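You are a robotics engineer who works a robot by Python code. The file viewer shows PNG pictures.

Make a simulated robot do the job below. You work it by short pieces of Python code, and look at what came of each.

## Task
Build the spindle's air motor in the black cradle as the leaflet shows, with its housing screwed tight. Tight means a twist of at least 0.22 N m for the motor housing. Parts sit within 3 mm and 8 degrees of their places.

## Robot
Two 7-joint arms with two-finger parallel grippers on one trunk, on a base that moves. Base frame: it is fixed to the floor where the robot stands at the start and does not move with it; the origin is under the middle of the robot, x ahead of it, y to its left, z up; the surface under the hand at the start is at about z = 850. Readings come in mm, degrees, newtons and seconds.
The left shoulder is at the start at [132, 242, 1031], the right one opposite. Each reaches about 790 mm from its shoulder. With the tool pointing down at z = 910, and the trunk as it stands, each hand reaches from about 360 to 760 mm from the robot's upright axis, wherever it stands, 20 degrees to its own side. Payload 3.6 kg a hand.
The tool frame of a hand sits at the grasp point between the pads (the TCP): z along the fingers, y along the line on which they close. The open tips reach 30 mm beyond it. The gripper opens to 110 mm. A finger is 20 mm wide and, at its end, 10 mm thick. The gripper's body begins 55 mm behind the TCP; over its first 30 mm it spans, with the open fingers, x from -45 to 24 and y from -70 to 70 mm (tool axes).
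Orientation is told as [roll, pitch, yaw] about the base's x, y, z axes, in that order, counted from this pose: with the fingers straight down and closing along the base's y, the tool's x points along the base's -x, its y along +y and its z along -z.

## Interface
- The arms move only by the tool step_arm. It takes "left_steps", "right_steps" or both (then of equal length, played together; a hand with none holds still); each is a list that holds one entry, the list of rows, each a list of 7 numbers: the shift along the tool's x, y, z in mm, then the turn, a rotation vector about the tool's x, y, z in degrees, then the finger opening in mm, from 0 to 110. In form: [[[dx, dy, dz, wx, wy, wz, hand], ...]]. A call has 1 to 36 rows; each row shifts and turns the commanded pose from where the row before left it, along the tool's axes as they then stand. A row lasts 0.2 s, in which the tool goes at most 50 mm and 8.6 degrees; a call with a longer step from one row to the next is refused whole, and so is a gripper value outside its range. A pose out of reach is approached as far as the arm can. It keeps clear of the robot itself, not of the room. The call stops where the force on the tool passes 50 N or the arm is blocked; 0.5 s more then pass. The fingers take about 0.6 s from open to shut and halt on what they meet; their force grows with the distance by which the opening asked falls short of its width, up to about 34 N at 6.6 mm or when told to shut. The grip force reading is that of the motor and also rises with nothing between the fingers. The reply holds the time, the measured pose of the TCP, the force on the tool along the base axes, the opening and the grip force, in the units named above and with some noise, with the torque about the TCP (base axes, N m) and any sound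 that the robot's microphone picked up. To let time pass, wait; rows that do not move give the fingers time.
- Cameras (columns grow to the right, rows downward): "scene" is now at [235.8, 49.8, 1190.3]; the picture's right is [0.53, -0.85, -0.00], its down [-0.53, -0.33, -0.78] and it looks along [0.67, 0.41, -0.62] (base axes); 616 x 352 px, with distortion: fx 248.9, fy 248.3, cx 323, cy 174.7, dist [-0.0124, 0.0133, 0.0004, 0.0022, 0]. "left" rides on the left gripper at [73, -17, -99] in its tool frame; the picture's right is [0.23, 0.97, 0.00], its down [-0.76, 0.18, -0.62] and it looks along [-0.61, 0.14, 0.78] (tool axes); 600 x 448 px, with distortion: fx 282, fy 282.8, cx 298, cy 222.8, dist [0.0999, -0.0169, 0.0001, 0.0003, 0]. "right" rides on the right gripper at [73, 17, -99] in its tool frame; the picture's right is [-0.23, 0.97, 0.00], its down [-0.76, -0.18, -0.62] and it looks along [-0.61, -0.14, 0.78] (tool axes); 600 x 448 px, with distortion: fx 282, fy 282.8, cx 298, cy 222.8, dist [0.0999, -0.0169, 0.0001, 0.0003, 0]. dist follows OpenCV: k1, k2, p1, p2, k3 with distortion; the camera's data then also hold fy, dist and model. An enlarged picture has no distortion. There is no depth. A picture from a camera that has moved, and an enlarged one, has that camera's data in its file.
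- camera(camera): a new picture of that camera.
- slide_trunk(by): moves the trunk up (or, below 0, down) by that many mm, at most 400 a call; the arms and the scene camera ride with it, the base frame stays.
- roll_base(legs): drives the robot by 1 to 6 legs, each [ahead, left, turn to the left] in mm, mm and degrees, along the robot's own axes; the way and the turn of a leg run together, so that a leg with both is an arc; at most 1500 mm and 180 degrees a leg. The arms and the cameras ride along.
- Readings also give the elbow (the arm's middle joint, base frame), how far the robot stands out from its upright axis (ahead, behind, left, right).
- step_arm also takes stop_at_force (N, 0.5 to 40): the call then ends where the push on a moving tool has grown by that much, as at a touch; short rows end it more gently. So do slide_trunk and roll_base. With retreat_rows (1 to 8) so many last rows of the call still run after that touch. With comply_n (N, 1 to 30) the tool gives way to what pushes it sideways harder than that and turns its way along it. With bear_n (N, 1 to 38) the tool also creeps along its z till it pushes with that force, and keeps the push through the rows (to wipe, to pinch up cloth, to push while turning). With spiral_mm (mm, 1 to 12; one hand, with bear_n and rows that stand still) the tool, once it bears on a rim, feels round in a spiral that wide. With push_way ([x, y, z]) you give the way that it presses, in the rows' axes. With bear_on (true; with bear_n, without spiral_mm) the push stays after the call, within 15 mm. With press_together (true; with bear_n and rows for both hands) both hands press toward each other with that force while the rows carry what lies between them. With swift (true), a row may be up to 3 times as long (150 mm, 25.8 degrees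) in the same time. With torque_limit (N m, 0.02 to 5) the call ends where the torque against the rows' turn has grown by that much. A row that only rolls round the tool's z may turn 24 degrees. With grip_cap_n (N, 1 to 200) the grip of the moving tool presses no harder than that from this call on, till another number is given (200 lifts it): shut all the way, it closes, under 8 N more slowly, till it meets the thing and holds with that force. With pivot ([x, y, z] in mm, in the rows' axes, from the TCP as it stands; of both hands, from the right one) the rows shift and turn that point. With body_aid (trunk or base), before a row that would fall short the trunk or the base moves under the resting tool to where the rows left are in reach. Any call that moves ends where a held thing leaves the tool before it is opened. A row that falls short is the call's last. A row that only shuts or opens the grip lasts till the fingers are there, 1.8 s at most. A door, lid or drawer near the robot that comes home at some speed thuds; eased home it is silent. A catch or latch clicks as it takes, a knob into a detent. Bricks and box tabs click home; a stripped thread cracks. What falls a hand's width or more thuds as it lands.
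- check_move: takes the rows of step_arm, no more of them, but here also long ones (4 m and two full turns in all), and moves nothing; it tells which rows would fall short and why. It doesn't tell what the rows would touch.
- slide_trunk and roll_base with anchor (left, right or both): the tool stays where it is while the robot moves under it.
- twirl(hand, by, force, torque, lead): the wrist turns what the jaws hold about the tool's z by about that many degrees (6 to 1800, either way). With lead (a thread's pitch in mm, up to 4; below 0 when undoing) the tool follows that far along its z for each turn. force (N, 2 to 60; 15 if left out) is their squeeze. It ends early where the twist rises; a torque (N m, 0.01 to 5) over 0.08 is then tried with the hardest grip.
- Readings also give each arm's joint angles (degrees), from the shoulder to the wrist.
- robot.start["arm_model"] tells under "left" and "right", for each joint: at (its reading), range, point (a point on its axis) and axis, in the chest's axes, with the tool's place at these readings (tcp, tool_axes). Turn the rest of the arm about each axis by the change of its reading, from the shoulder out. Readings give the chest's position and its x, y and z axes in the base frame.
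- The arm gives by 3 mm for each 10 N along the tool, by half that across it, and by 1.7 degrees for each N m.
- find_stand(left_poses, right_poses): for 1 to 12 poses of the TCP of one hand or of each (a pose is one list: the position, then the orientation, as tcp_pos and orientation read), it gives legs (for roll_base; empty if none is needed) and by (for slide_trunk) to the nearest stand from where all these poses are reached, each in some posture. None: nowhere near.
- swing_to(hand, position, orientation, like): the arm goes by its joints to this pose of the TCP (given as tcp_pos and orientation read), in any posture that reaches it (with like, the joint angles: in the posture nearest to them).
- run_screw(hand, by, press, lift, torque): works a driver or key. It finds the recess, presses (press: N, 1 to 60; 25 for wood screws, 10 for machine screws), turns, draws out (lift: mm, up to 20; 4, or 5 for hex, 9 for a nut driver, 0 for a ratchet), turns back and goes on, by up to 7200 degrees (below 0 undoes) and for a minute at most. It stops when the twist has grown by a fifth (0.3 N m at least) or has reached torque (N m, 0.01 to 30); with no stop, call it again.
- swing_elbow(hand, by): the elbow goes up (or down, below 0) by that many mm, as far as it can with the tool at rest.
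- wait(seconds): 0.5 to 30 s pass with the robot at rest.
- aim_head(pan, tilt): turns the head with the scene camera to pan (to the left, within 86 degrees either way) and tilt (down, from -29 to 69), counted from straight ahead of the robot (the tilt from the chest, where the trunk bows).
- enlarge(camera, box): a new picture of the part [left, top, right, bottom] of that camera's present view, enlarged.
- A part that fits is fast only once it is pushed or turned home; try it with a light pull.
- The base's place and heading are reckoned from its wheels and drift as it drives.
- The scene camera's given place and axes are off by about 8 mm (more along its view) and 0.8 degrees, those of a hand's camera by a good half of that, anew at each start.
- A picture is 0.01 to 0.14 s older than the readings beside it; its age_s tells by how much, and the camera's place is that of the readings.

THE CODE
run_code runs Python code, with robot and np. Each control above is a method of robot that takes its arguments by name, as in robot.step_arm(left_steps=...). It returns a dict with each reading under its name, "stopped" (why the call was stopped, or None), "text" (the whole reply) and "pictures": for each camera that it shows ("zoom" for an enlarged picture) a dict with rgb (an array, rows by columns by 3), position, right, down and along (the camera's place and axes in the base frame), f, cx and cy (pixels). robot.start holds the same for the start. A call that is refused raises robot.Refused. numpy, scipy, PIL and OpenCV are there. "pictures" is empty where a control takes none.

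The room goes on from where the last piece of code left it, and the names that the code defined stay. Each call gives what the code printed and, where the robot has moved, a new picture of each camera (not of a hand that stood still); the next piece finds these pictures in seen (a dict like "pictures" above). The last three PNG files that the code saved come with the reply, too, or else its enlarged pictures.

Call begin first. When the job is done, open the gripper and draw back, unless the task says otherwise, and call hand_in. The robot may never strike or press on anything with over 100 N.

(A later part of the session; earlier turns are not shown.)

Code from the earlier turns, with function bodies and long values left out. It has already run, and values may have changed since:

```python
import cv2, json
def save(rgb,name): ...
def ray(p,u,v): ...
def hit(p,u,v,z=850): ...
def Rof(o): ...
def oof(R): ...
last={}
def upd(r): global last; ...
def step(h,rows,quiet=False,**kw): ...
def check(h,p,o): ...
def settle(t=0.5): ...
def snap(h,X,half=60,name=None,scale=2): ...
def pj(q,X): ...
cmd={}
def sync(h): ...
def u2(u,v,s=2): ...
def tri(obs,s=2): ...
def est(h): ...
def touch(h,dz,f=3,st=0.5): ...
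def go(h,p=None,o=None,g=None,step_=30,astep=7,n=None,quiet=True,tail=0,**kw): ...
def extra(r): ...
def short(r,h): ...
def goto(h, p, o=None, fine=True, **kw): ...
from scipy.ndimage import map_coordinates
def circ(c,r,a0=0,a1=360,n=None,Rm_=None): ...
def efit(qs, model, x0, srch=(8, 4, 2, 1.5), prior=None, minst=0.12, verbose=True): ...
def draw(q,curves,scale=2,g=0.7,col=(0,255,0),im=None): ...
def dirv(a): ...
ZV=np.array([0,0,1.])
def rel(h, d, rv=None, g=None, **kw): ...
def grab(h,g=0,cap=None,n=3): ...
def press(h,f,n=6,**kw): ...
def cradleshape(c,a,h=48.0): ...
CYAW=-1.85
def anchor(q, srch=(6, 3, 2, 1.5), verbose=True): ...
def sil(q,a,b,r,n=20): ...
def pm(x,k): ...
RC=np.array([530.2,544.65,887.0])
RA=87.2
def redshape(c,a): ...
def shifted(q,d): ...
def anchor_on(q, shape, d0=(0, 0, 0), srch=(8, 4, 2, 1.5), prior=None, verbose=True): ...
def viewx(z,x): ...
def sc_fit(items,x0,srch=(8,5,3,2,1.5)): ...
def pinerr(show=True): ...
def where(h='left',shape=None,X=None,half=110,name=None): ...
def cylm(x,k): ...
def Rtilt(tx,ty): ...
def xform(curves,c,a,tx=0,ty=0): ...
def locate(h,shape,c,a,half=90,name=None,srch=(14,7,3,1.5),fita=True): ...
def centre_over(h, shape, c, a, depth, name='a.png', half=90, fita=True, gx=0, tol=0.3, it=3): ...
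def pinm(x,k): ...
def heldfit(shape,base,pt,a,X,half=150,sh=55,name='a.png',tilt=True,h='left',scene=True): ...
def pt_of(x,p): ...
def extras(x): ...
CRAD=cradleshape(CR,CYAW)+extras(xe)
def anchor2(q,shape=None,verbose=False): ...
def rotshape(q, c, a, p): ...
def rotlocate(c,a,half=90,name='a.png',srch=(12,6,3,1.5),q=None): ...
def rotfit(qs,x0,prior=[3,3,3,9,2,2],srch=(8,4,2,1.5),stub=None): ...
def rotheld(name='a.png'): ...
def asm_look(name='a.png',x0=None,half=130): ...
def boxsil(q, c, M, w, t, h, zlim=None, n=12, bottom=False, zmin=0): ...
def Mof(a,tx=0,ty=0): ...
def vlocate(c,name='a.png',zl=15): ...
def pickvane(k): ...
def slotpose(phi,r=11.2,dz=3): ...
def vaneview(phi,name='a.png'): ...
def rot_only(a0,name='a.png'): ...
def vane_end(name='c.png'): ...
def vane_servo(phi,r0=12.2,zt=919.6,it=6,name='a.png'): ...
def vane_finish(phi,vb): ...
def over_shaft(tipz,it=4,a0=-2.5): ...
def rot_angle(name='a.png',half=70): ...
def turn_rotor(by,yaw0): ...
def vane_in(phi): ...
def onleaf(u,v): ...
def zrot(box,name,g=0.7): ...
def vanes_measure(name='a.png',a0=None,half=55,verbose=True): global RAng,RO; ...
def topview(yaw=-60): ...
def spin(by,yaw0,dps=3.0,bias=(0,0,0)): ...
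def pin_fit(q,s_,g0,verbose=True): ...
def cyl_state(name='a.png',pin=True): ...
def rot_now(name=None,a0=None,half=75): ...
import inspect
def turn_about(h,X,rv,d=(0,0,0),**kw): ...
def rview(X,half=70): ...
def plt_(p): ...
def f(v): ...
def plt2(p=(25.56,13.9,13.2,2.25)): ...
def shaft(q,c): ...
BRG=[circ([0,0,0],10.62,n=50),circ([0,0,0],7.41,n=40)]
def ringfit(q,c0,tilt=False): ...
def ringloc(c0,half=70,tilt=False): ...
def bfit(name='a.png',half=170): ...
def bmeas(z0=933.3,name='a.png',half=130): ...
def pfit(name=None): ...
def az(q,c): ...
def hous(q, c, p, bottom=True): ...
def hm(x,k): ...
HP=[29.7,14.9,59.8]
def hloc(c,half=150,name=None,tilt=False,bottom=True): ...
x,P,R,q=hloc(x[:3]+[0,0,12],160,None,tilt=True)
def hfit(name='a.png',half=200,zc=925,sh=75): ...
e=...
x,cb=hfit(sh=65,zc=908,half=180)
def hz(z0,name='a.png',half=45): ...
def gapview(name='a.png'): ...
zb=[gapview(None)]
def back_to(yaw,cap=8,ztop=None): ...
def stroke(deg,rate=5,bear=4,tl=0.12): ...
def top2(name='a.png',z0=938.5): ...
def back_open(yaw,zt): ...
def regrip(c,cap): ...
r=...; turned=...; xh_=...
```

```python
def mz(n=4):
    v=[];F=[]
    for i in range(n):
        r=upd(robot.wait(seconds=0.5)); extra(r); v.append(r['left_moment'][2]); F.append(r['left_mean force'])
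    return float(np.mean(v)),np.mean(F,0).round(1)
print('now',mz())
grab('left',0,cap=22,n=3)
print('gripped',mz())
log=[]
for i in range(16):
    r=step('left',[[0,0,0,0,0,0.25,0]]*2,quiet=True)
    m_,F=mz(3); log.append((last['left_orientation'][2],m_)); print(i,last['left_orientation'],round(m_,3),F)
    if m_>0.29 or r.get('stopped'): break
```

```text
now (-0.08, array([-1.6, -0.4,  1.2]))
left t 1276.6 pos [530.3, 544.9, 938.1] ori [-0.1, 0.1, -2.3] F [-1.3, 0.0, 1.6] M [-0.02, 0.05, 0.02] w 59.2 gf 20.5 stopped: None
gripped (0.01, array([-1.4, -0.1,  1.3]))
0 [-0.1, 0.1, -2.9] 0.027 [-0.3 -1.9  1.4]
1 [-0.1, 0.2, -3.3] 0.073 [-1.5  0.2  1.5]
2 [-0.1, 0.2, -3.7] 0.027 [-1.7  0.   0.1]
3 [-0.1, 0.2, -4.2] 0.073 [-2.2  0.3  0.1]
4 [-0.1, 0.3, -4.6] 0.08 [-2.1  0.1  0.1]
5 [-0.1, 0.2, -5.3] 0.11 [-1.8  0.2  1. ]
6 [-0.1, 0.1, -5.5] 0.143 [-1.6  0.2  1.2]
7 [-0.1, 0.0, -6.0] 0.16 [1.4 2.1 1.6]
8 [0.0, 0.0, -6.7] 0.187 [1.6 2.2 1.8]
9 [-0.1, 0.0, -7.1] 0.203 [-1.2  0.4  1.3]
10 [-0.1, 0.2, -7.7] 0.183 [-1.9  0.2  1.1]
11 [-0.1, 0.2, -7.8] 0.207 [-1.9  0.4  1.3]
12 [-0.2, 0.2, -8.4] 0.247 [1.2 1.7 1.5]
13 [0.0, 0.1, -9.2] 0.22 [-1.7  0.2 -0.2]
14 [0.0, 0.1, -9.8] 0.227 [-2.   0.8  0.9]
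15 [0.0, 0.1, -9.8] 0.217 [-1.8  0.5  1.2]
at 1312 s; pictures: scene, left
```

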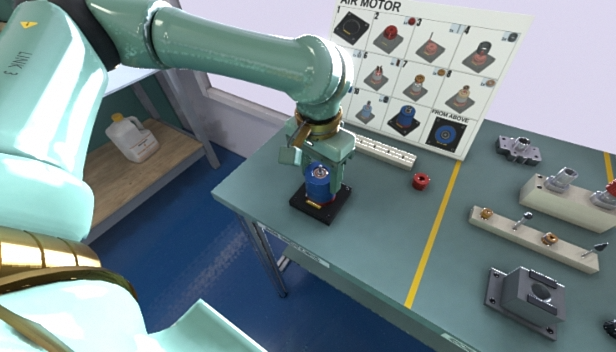

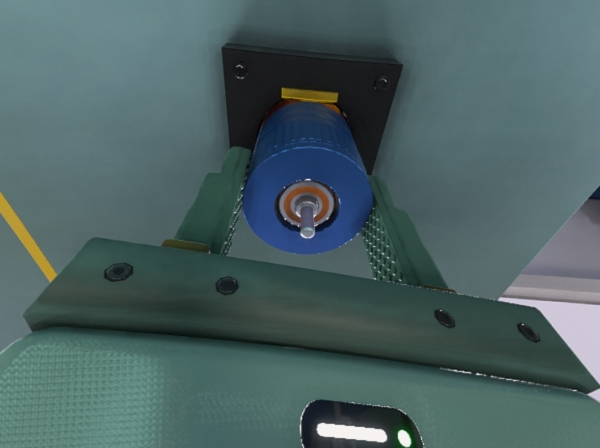

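```python
for i in range(24):
    r=step('left',[[0,0,0,0,0,0.5,0]]*2,quiet=True)
    m_,F=mz(3); log.append((last['left_orientation'][2],m_)); print(i,last['left_orientation'],round(m_,3),F)
    if (m_>0.31 and log[-2][1]>0.29) or m_>0.36 or r.get('stopped'): break
print(mz(8))
s_=snap('scene',[530,545,890],40,'a.png')
```

```text
0 [-0.1, 0.1, -10.9] 0.253 [-1.9  0.3  1.3]
1 [-0.1, 0.1, -11.7] 0.253 [-2.  -0.  -0.1]
2 [0.0, 0.1, -12.7] 0.277 [-0.8 -2.5  0.9]
3 [-0.2, 0.1, -13.6] 0.317 [-0. -3. -0.]
4 [-0.2, 0.2, -14.8] 0.31 [ 1.9 -2.  -0.2]
5 [-0.1, 0.1, -15.7] 0.34 [ 0.3 -2.6  1.2]
(0.32625000000000004, array([ 0.2, -2.6,  1. ]))
at 1328 s; pictures: scene, left, a.png
```

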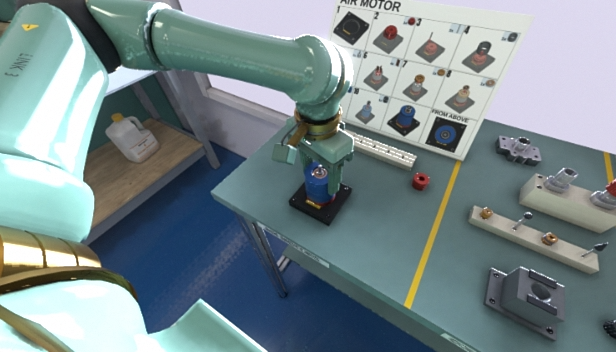

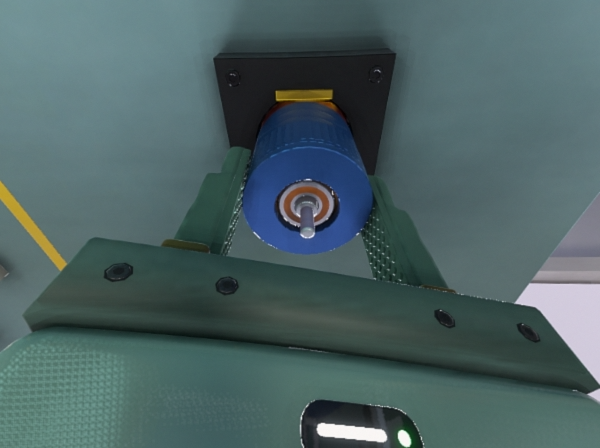

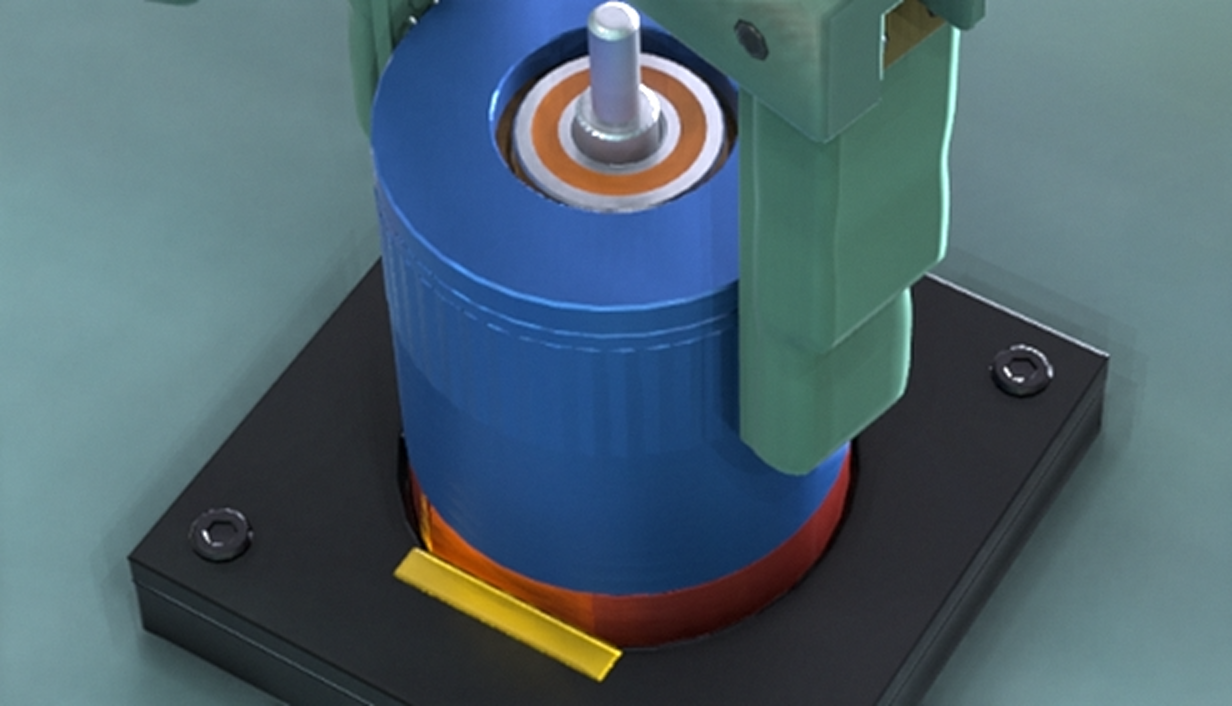

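```python
for i in range(16):
    r=step('left',[[0,0,0,0,0,-0.25,0]]*2,quiet=True)
    m_,F=mz(2); print(i,last['left_orientation'],round(m_,3),F)
    if m_<0.04: break
go('left',g=64,n=2); go('left',g=76,n=1); settle(); sync('left')
rel('left',[0,0,60],step_=10); settle()
s_=anchor2(snap('scene',[530,545,880],32)); 
save(draw(s_,redshape(RC,RA)+CRAD),'a.png'); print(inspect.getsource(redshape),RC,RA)
```

```text
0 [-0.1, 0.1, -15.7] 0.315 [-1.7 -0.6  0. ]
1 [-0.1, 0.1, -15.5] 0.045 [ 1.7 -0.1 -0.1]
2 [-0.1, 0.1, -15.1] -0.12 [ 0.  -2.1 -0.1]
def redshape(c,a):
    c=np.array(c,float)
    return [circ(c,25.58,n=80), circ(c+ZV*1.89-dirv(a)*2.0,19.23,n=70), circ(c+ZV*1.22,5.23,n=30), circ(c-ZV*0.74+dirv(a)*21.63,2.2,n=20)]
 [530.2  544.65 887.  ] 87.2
at 1337 s; pictures: scene, left, a.png
```

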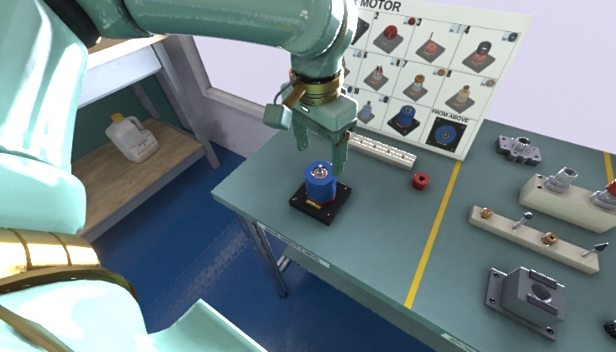

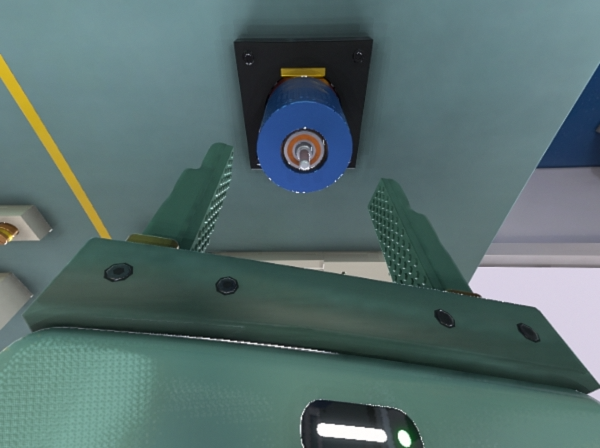

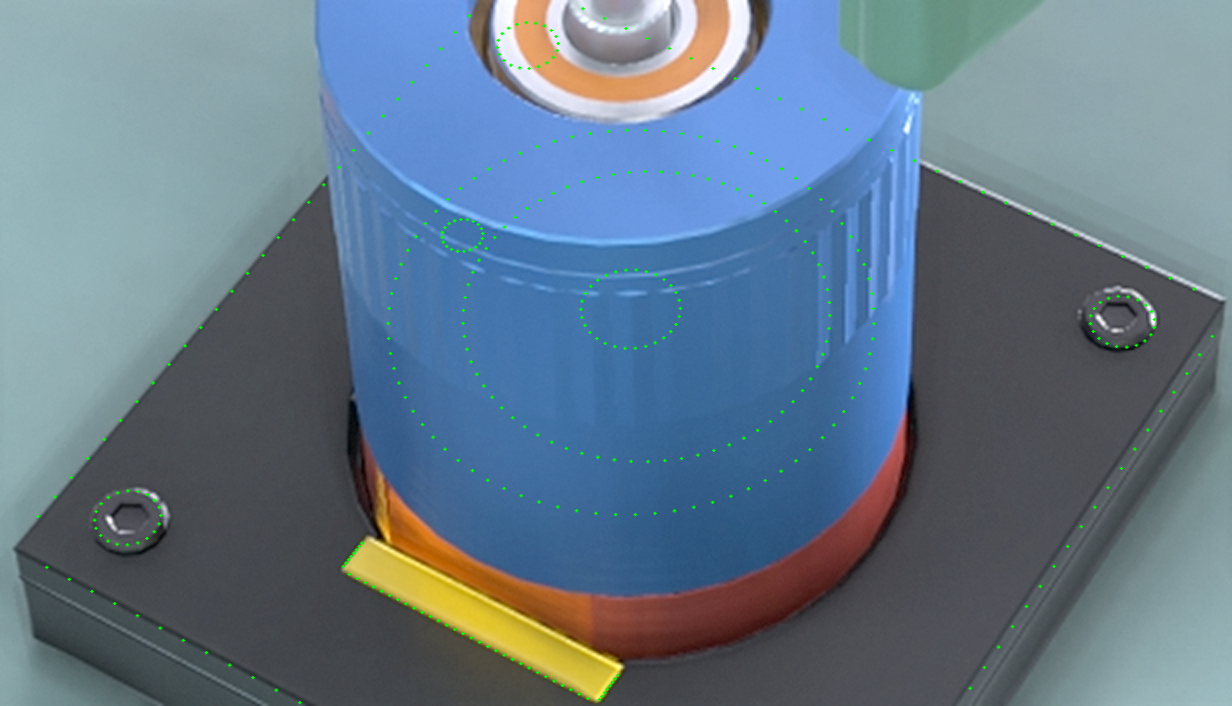

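```python
xh_,xb=top2('b.png',z0=937)
def cylhit(q,uv,c,r):
    d=ray(q,*u2(*uv,2)); o=q['position']-np.r_[c[:2],0]
    A=d[0]**2+d[1]**2;B_=2*(o[0]*d[0]+o[1]*d[1]);C=o[0]**2+o[1]**2-r*r
    t=(-B_-np.sqrt(B_*B_-4*A*C))/(2*A); X=o+t*d; return np.degrees(np.arctan2(X[1],X[0]))%360,X[2]
a1=cylhit(s_,(593,625),xh_,29.65); a2=cylhit(s_,(386,510),xh_,29.65); print(a1,a2,(a1[0]+a2[0])/2,180+CYAW)
z=snap('scene',[510,540,875],16,'a.png')
```

```text
housing [530.79 544.84 936.6 ] bearing [531.23 544.71 933.17] diff [-0.44  0.13  3.44]
(np.float64(201.91778540546287), np.float64(871.787054817838)) (np.float64(146.82004634721662), np.float64(870.1880557484769)) 174.36891587633974 178.15
at 1337 s; pictures: b.png, a.png
```

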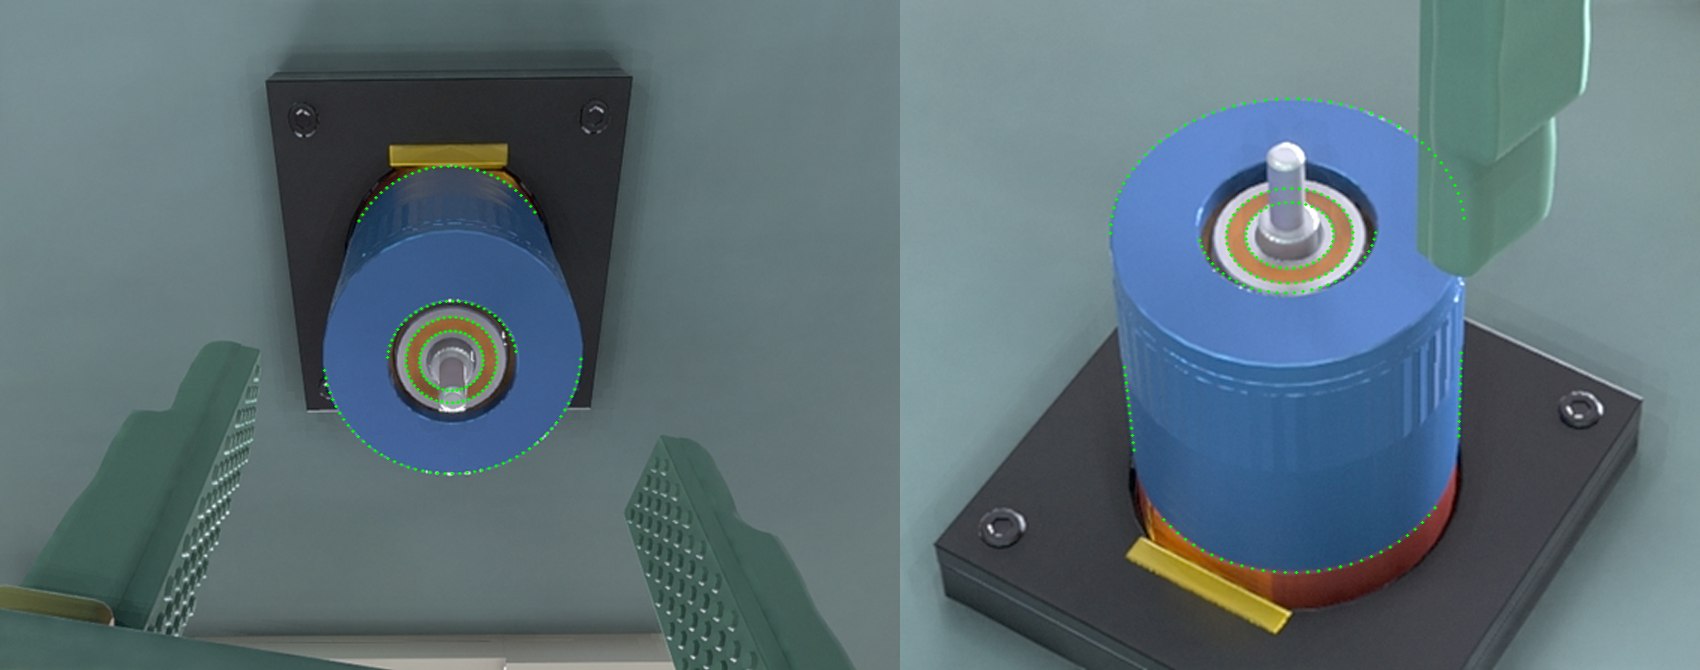

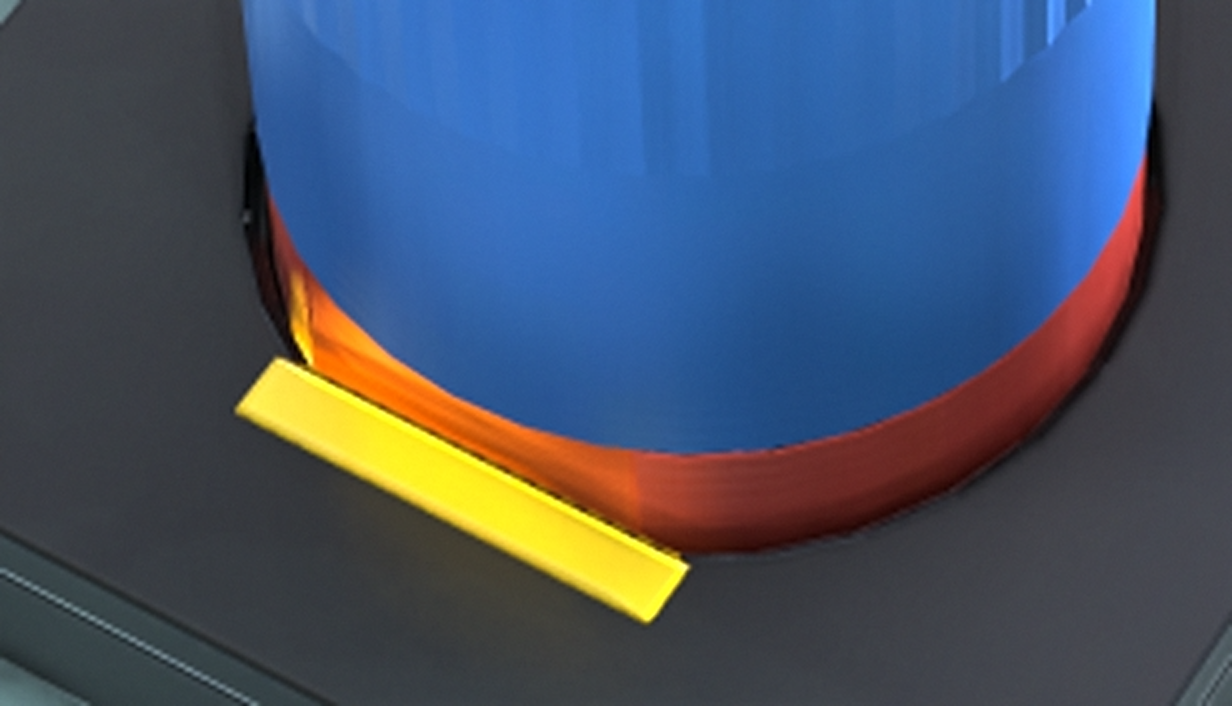

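```python
def corner(name=None):
    s_=anchor2(snap('scene',[530,545,880],32)); rgb=cv2.GaussianBlur(s_['rgb'].astype(np.float32),(0,0),0.8); g=rgb[...,1]/(rgb[...,0]+5)
    c=np.array([530.1,544.9,0]); a=az(s_,c)
    x=efit([s_],lambda x,k:sil(s_,np.r_[c[:2]+dirv(a+90)[:2]*x[0],880],np.r_[c[:2]+dirv(a+90)[:2]*x[0],900],HP[0],14),[0.],srch=(4,2,1.5),verbose=False)
    c=c+dirv(a+90)*x[0]; aa=np.arange(192,215,0.05)
    pr=np.mean([map_coordinates(rgb[...,0],pj(s_,[c+dirv(t)*29.65+ZV*z for t in aa])[:,::-1].T,order=1) for z in (871,872,873,874,875)],0)
    d=pr[20:]-pr[:-20]; an=aa[10+np.argmin(d)]
    if name: save(draw(s_,[]),name)
    return round(an,2),round(x[0],2)
print('corner',corner())
Rg=Rof([0,0,-15]); goto('left',xh_-Rg@[0,0.4,2],Rg,step_=10)
regrip(xh_,10)
print(mz(4),corner()); y0=last['left_orientation'][2]
for i in range(8):
    r=step('left',[[0,0,0,0,0,-0.25,0]]*2,quiet=True)
    m_,F=mz(2); cn=corner(); print(i,round(last['left_orientation'][2]-y0,1),round(m_,3),F,cn)
    if m_<-0.16 or cn[0]>205 : break
corner('a.png')
```

```text
corner (np.float64(202.2), np.float64(0.18))
fit [531.87 544.03 936.9   -0.     0.  ] n 80 / 80 med 0.25
 rel [0.63 0.85 1.59] [  0.18  -0.11 -15.26]
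fit [530.73 544.9  937.53  -0.     0.  ] n 80 / 80 med 0.21
 rel [0.36 0.07 1.09] [  0.16  -0.06 -15.18]
fit [530.83 544.86 937.52  -0.     0.  ] n 80 / 80 med 0.23
 rel [0.39 0.12 1.21] [  0.17  -0.06 -15.18]
left t 1343.7 pos [531.1, 544.2, 938.3] ori [0.2, 0.0, -15.1] F [0.6, 0.2, -0.9] M [0.01, 0.03, -0.04] w 64.3 gf 0.1 stopped: None
left t 1344.9 pos [530.9, 544.4, 937.9] ori [-0.1, -0.1, -14.8] F [-2.7, -1.0, 0.6] M [0.04, 0.05, 0.07] w 59.5 gf 9.8 stopped: None
left t 1345.4 pos [530.9, 544.4, 937.9] ori [-0.1, -0.1, -14.8] F [-1.6, 0.2, 0.0] M [0.03, 0.0, 0.08] w 59.5 gf 9.4 stopped: None
(0.08, array([-1.9, -0.6,  0.2])) (np.float64(202.3), np.float64(0.2))
0 0.5 -0.035 [-1.2 -2.3 -0.2] (np.float64(202.8), np.float64(0.31))
1 0.9 -0.05 [-0.6 -2.6  0.1] (np.float64(203.2), np.float64(0.2))
2 1.3 -0.03 [-1.1 -2.  -0. ] (np.float64(203.7), np.float64(0.2))
3 1.6 -0.055 [-1.8 -0.8 -0.1] (np.float64(203.9), np.float64(0.05))
4 2.1 -0.07 [-0.8 -2.5  0.1] (np.float64(204.4), np.float64(0.12))
5 2.7 -0.045 [-1.8 -0.4 -0.3] (np.float64(204.7), np.float64(0.13))
6 3.4 -0.065 [-2.4 -0.1  0.2] (np.float64(205.35), np.float64(0.3))
at 1358 s; pictures: scene, left, a.png
```

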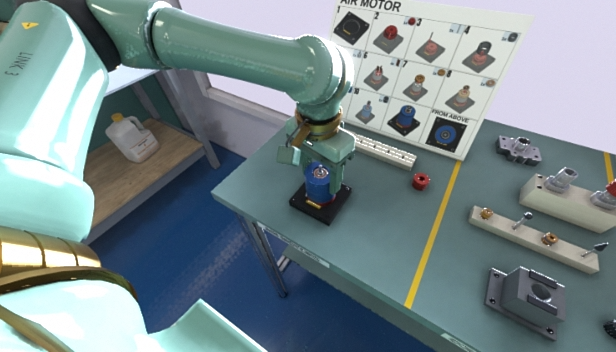

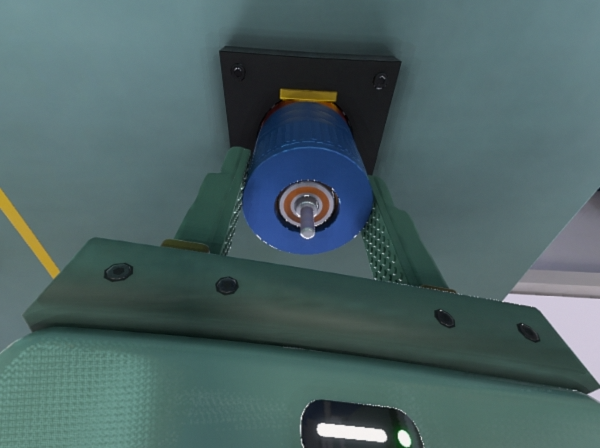

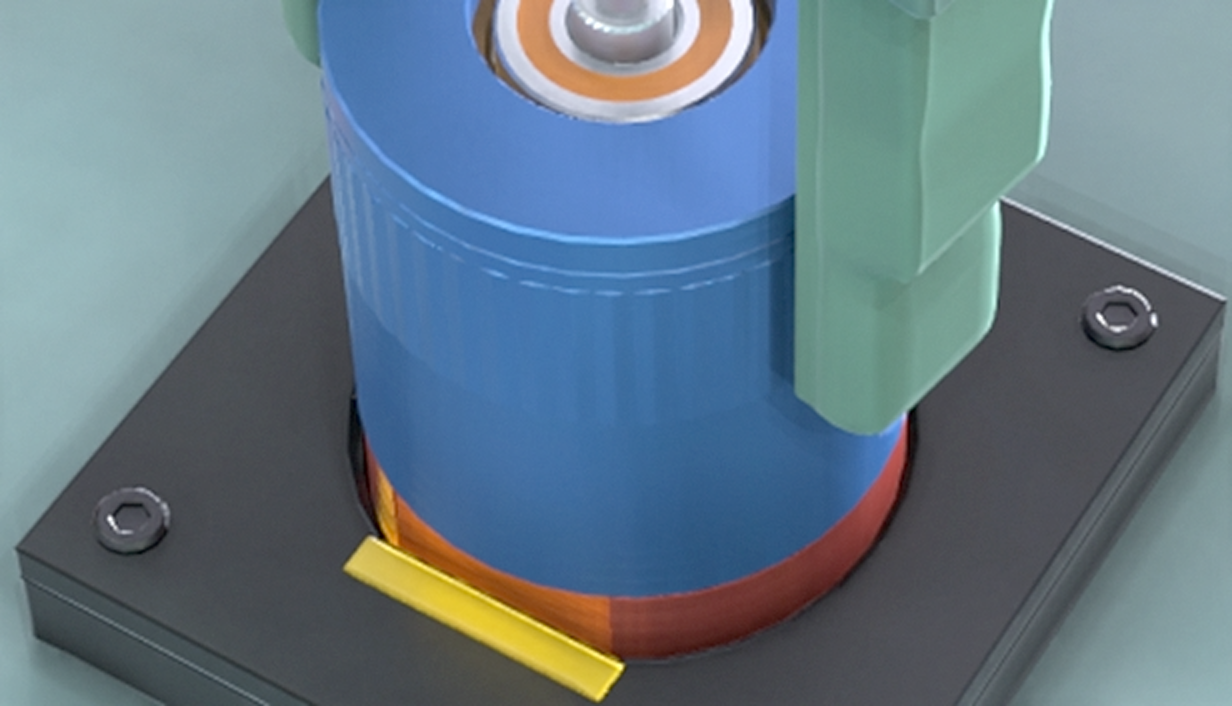

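```python
go('left',g=64,n=2); go('left',g=76,n=1); settle(); sync('left')
rel('left',[0,0,65],step_=10); settle(); print(corner())
xh_,xb=top2(None,z0=936.6)
go('left',[500,640,1050],[0,0,-41],step_=30)
PN=np.array([534,60,868.])
pv=[]
for yaw,off in [(-70,[10,0,75]),(-160,[-20,0,80]),(-250,[-10,0,85])]:
    Rg=Rof([0,0,yaw])
    if yaw==-70: go('right',[534,40,1020],Rg,g=60,step_=25)
    go('right',PN-Rg@np.array(off,float),Rg,step_=20,astep=8); settle()
    pv.append(snap('right',PN-[0,0,6],50))
save(np.hstack([draw(q,[],1) for q in pv]),'a.png')
```

```text
(np.float64(205.5), np.float64(0.23))
 housing [530.59 544.71 936.48] bearing [531.25 544.65 932.92] diff [-0.66  0.07  3.56]
  (resync) [-3.4  2.4  1.1]
at 1374 s; pictures: scene, right, left, a.png
```

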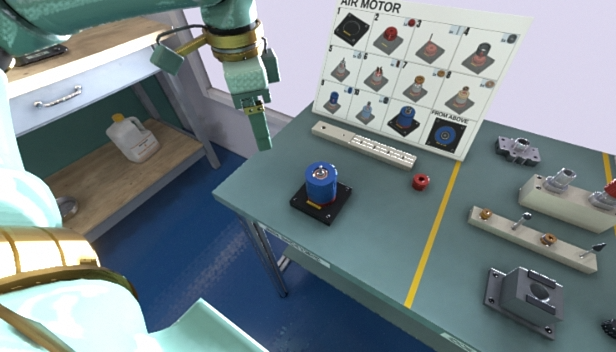

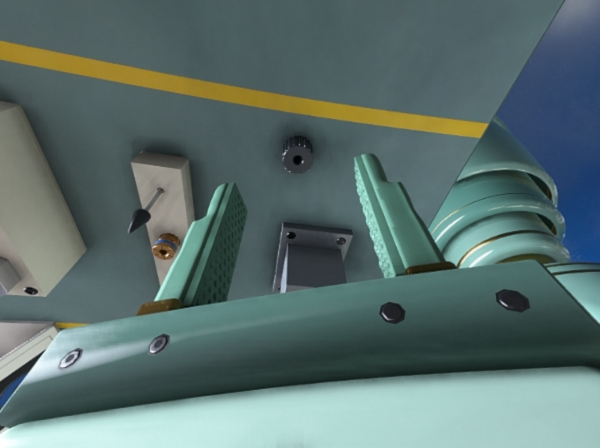

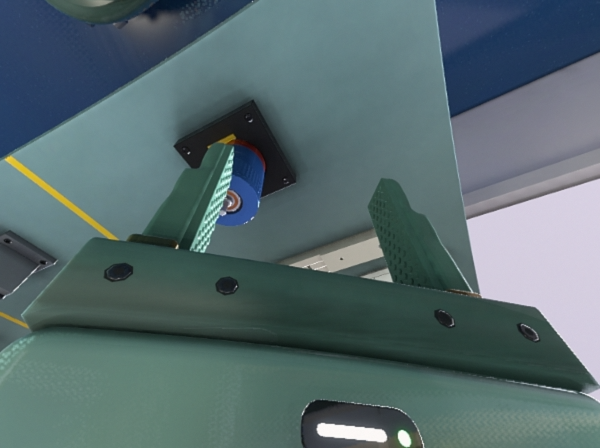

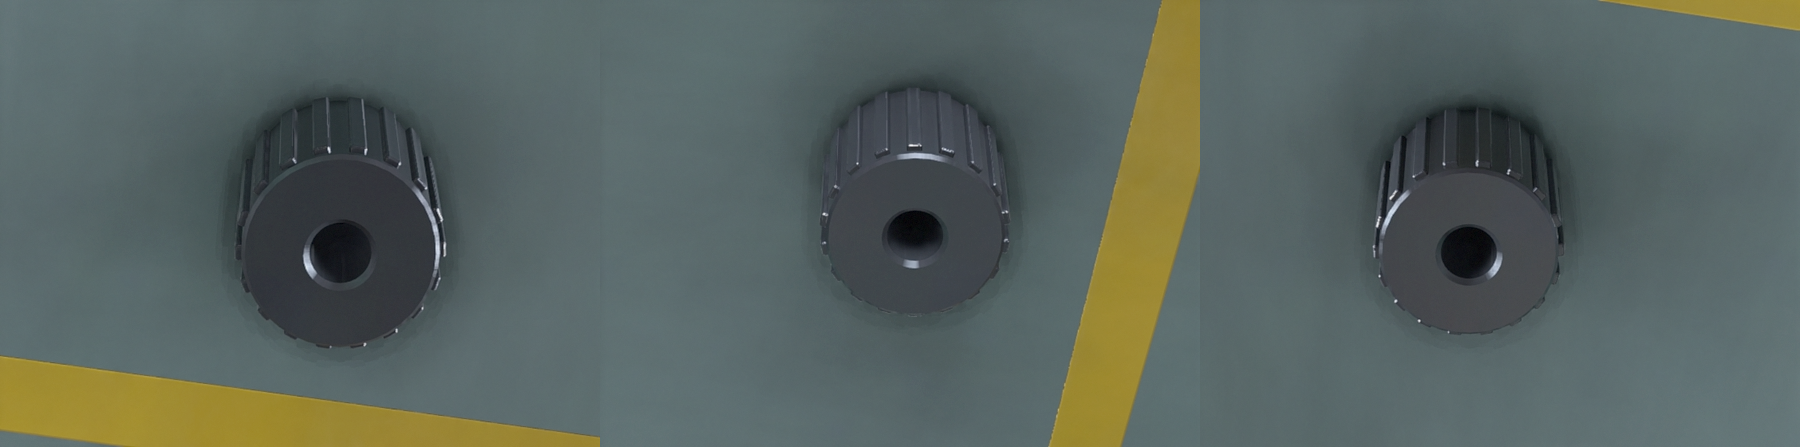

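```python
c0,er=tri([(pv[0],(339,255)),(pv[1],(315,238)),(pv[2],(269,255))],s=1); print(c0,er)
print(np.linalg.norm(hit(pv[0],245,255,c0[2])-c0),np.linalg.norm(hit(pv[0],303,255,c0[2])-c0))
def pinm(c,p): return [circ(c,p[0],n=60),circ(c,p[1],n=30)]
xn=efit(pv,lambda x,k:pinm(x[:3]+x[5+3*k:8+3*k],x[3:5]),np.r_[c0,10.4,3.9,np.zeros(9)],srch=(10,5,2.5,1.5),prior=[5]*5+[.3]*9,minst=0.05)
save(np.hstack([draw(q,pinm(xn[:3]+xn[5+3*k:8+3*k],xn[3:5]),1) for k,q in enumerate(pv)]),'a.png')
```

```text
[537.72  59.88 872.19] [0.68, 0.78, 0.13]
9.576368223879639 3.5656090791879196
fit [537.89  59.65 872.38  10.37   3.2    0.1    0.13  -2.77  -0.04  -0.41   0.03  -0.05   0.    -0.01] n 247 / 270 med 0.33
at 1374 s; pictures: a.png
```

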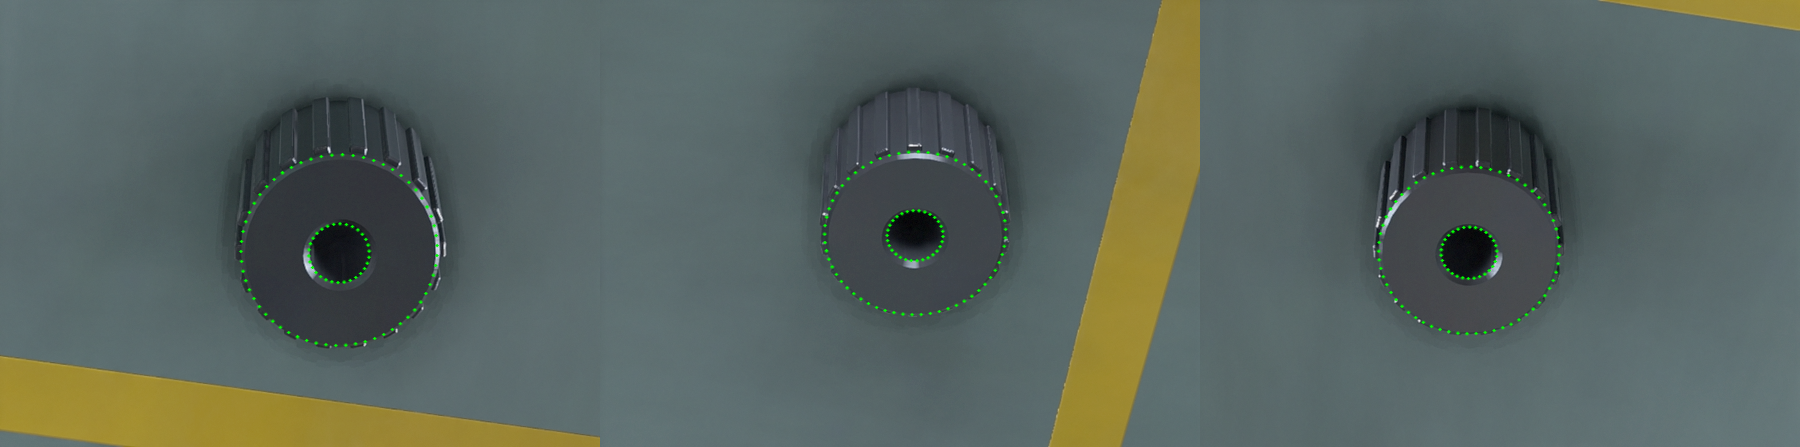

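```python
PN=np.array([537.9,59.7,871.])
PNM=[circ([0,0,-0.5],10.45,n=60),circ([0,0,-0.6],3.25,n=30)]
def pnloc(h,c,half=60,name=None,srch=(16,8,4,2,1.5)):
    q=snap(h,np.array(c)-[0,0,4],half); P,R=q['tool']
    # coarse: darkest blob = bore
    g=cv2.GaussianBlur(q['rgb'].astype(np.float32).sum(2),(0,0),6); uv=pj(q,[c])[0]; yy,xx=np.mgrid[:g.shape[0],:g.shape[1]]
    g=g+((xx-uv[0])**2+(yy-uv[1])**2>55**2)*1e4; v,u=np.unravel_index(g.argmin(),g.shape); c1=hit(q,u,v,c[2]-1.5)+[0,0,1.5]
    x=efit([q],lambda x,k:xform(PNM,x,0),c1,srch=srch,prior=[3,3,1.5],minst=0.05)
    print(' rel',(R.T@(x-P)).round(2),oof(R).round(2))
    if name: save(draw(q,xform(PNM,x,0)),name)
    return x,P,R,q
Rg=Rof([0,0,-70]); go('right',PN-Rg@[0,0,80],Rg,g=44,step_=15,astep=8); goto('right',PN-Rg@[0,0,42],Rg,step_=12)
x,P,R,q=pnloc('right',PN,name='b.png'); e=x-(P+R@[0,-0.45,42]); print(e)
rel('right',e*[1,1,0],n=2); r=touch('right',42+e[2]*-1-16,4,2); settle()
x,P,R,q=pnloc('right',x,70,name='a.png')
```

```text
+ right hand out of reach, approached as far as the arm can : row 15 (row 15: joint 5, 7 at its end (1 is at the shoulder); short by 1.0 mm and 6.0 degrees)
  (resync) [ 0.  -6.6  0.3]
  + right hand out of reach, approached as far as the arm can : row 1 (row 1: joint 5, 7 at its end (1 is at the shoulder); short by 4.0 mm and 7.0 degrees)
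  (resync) [ 1.2 -5.9 38. ]
Traceback (most recent call last):
  File "code179", line 13, in <module>
    Rg=Rof([0,0,-70]); go('right',PN-Rg@[0,0,80],Rg,g=44,step_=15,astep=8); goto('right',PN-Rg@[0,0,42],Rg,step_=12)
                                                                            ~~~~^^^^^^^^^^^^^^^^^^^^^^^^^^^^^^^^^^^^
  File "code27", line 33, in goto
    settle(); P,R=est(h); cmd[h]=(P,R); go(h,p,Rb,n=2); settle()
                                        ~~^^^^^^^^^^^^
  File "code27", line 13, in go
    r=step(h,mkrows(p0,Ra,p1,Rb,g,step_,astep,n)+[[0,0,0,0,0,0,g]]*tail,quiet=quiet,**kw)
  File "code7", line 25, in step
    r=upd(robot.step_arm(**{h+'_steps':[rows[i:i+36]]},**kw))
          ~~~~~~~~~~~~~~^^^^^^^^^^^^^^^^^^^^^^^^^^^^^^^^^^^^
Refused: row 1 steps farther than a row can; nothing moved
at 1378 s; pictures: scene, right
```

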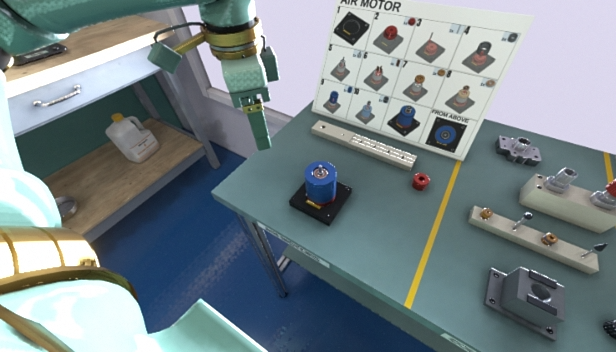

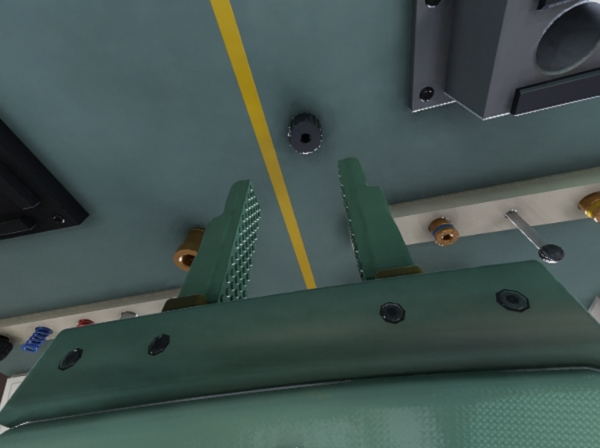

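```python
print(last['right_tcp_pos'],last['right_orientation'],last['right_joint angles']); sync('right')
for y in (-290,-220,-150,-70):
    Rg=Rof([0,0,y]); go('right',PN-Rg@[0,0,85],Rg,g=44,step_=15,astep=8)
print(last['right_joint angles'])
goto('right',PN-Rg@[0,0,42],Rg,step_=12)
x,P,R,q=pnloc('right',PN,name='b.png'); e=x-(P+R@[0,-0.45,42]); print(e)
```

```text
[539.1, 53.8, 950.8] [0.1, 0.0, -1.5] [65.7, 53.9, -43.2, 119.3, -162.7, 150.2, 173.6]
[106.2, 61.9, -92.1, 119.6, -122.9, 110.6, -88.4]
fit [537.85  59.17 870.61] n 85 / 90 med 0.2
 rel [-0.22 -0.34 42.24] [ -0.02  -0.11 -70.19]
[ 0.18231303 -0.17112855 -0.2367342 ]
at 1391 s; pictures: scene, right, b.png
```

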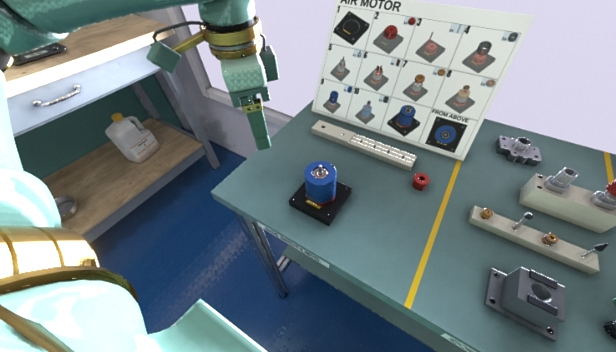

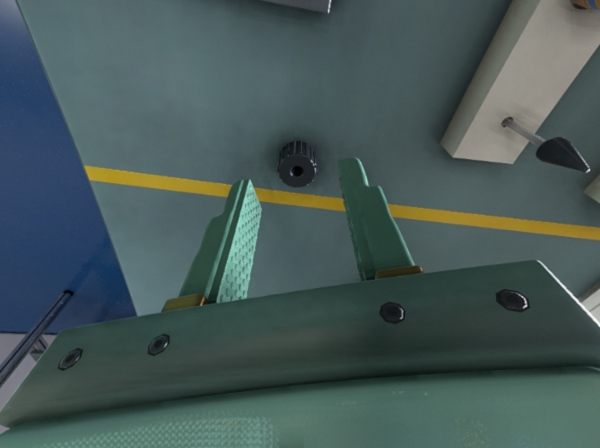

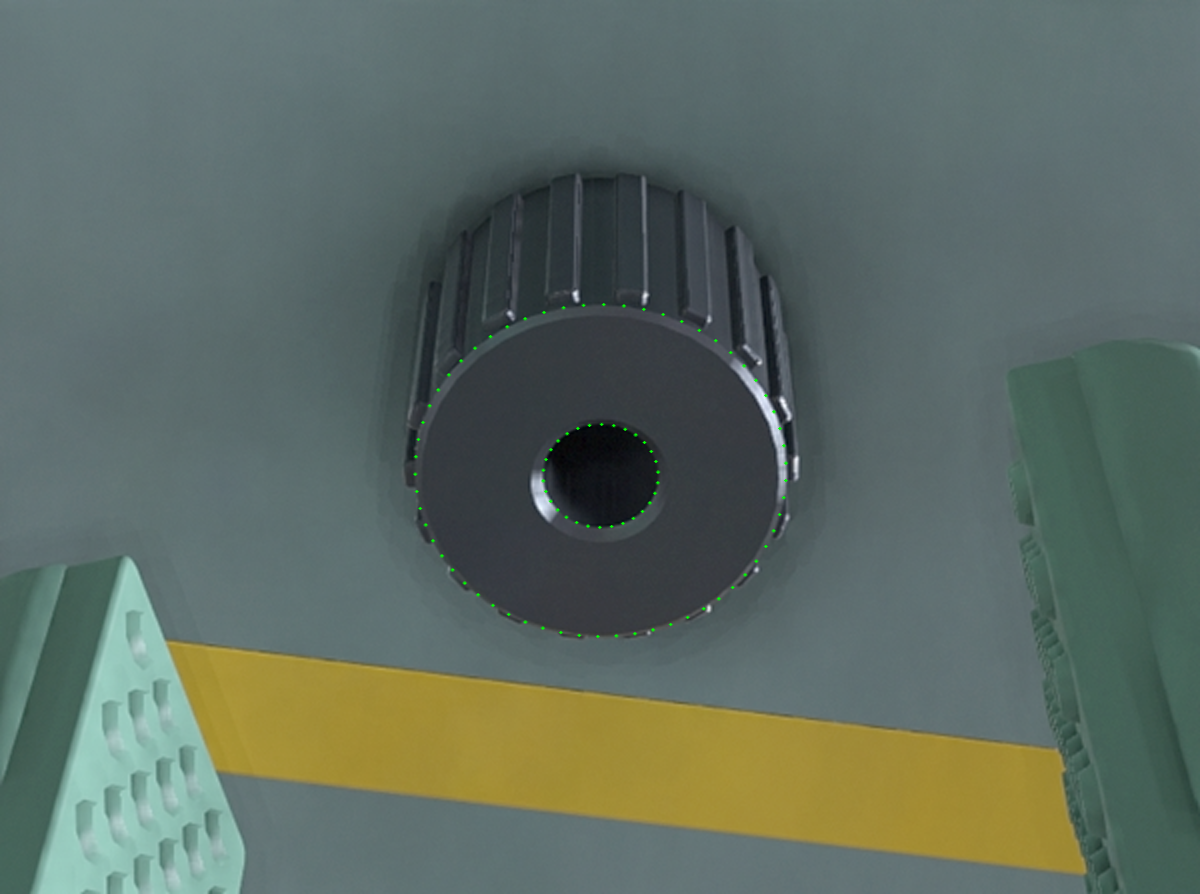

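```python
go('right',g=36,n=1)
r=touch('right',26,4,2); settle()
x,P,R,q=pnloc('right',x,70)
grab('right',27,n=2); grab('right',0,cap=16); short(settle(),'right')
x,P,R,q=pnloc('right',x,70,'b.png'); ptR=R.T@(x-P); zt=P[2]
rel('right',[0,0,10],step_=4); rel('right',[0,0,95],step_=20); settle()
x,P,R,q=pnloc('right',est('right')[0]+R@ptR,70)
Rg=Rof([0,0,-90]); print(check('right',[478,370,990],Rg))
go('right',[478,370,990],Rg,step_=20); goto('right',[478,370,zt+8],Rg,step_=15)
r=touch('right',12,3,0.5); short(settle(),'right')
if r.get('stopped'):
    go('right',g=27,n=2); go('right',g=40,n=2); settle()
    rel('right',[0,0,26],step_=6); settle()
    x,P,R,q=pnloc('right',[478,370,871],70,'a.png'); PN=x.copy()
    rel('right',[0,0,90],step_=25)
```

```text
fit [535.38  58.2  869.96] n 88 / 90 med 0.2
 rel [-0.57 -0.59 17.03] [ -0.15  -0.11 -70.18]
right t 1395.4 pos [537.9, 59.2, 886.2] ori [-0.2, 0.0, -70.1] F [0.1, 0.4, 0.1] M [0.0, 0.0, 0.0] w 27.2 gf 0.1 stopped: None
right t 1396.8 pos [537.4, 59.4, 886.7] ori [-0.1, 0.0, -69.9] F [0.3, 1.4, 1.3] M [0.03, -0.02, -0.02] w 19.0 gf 16.4 stopped: None
right t 1397.3 pos [537.4, 59.8, 886.9] ori [-0.2, 0.0, -69.9] F [1.5, 1.1, 0.8] M [0.03, -0.05, 0.0] w 19.0 gf 16.2 stopped: None
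fit [537.91  60.57 868.68] n 79 / 90 med 0.24
 rel [-0.17 -0.4  17.15] [ -0.13  -0.08 -69.9 ]
fit [538.93  59.35 974.44] n 78 / 90 med 0.21
 rel [-0.02 -0.35 16.84] [ -0.25  -0.08 -69.86]
every row is in reach
right t 1411.0 pos [478.0, 369.2, 887.3] ori [0.3, -0.2, -90.3] F [0.3, 0.4, 0.7] M [-0.01, -0.06, -0.01] w 19.0 gf 16.4 stopped: stopped in row 17 (right hand): the force on the tool changed by as mu
right t 1411.6 pos [478.1, 369.3, 887.3] ori [0.3, -0.2, -90.3] F [0.1, -0.5, -0.3] M [0.02, -0.02, 0.01] w 19.0 gf 16.9 stopped: None
fit [477.53 369.88 869.43] n 86 / 90 med 0.26
 rel [-0.15 -0.18 42.32] [  0.3   -0.26 -90.26]
at 1417 s; pictures: scene, right, b.png, a.png
```

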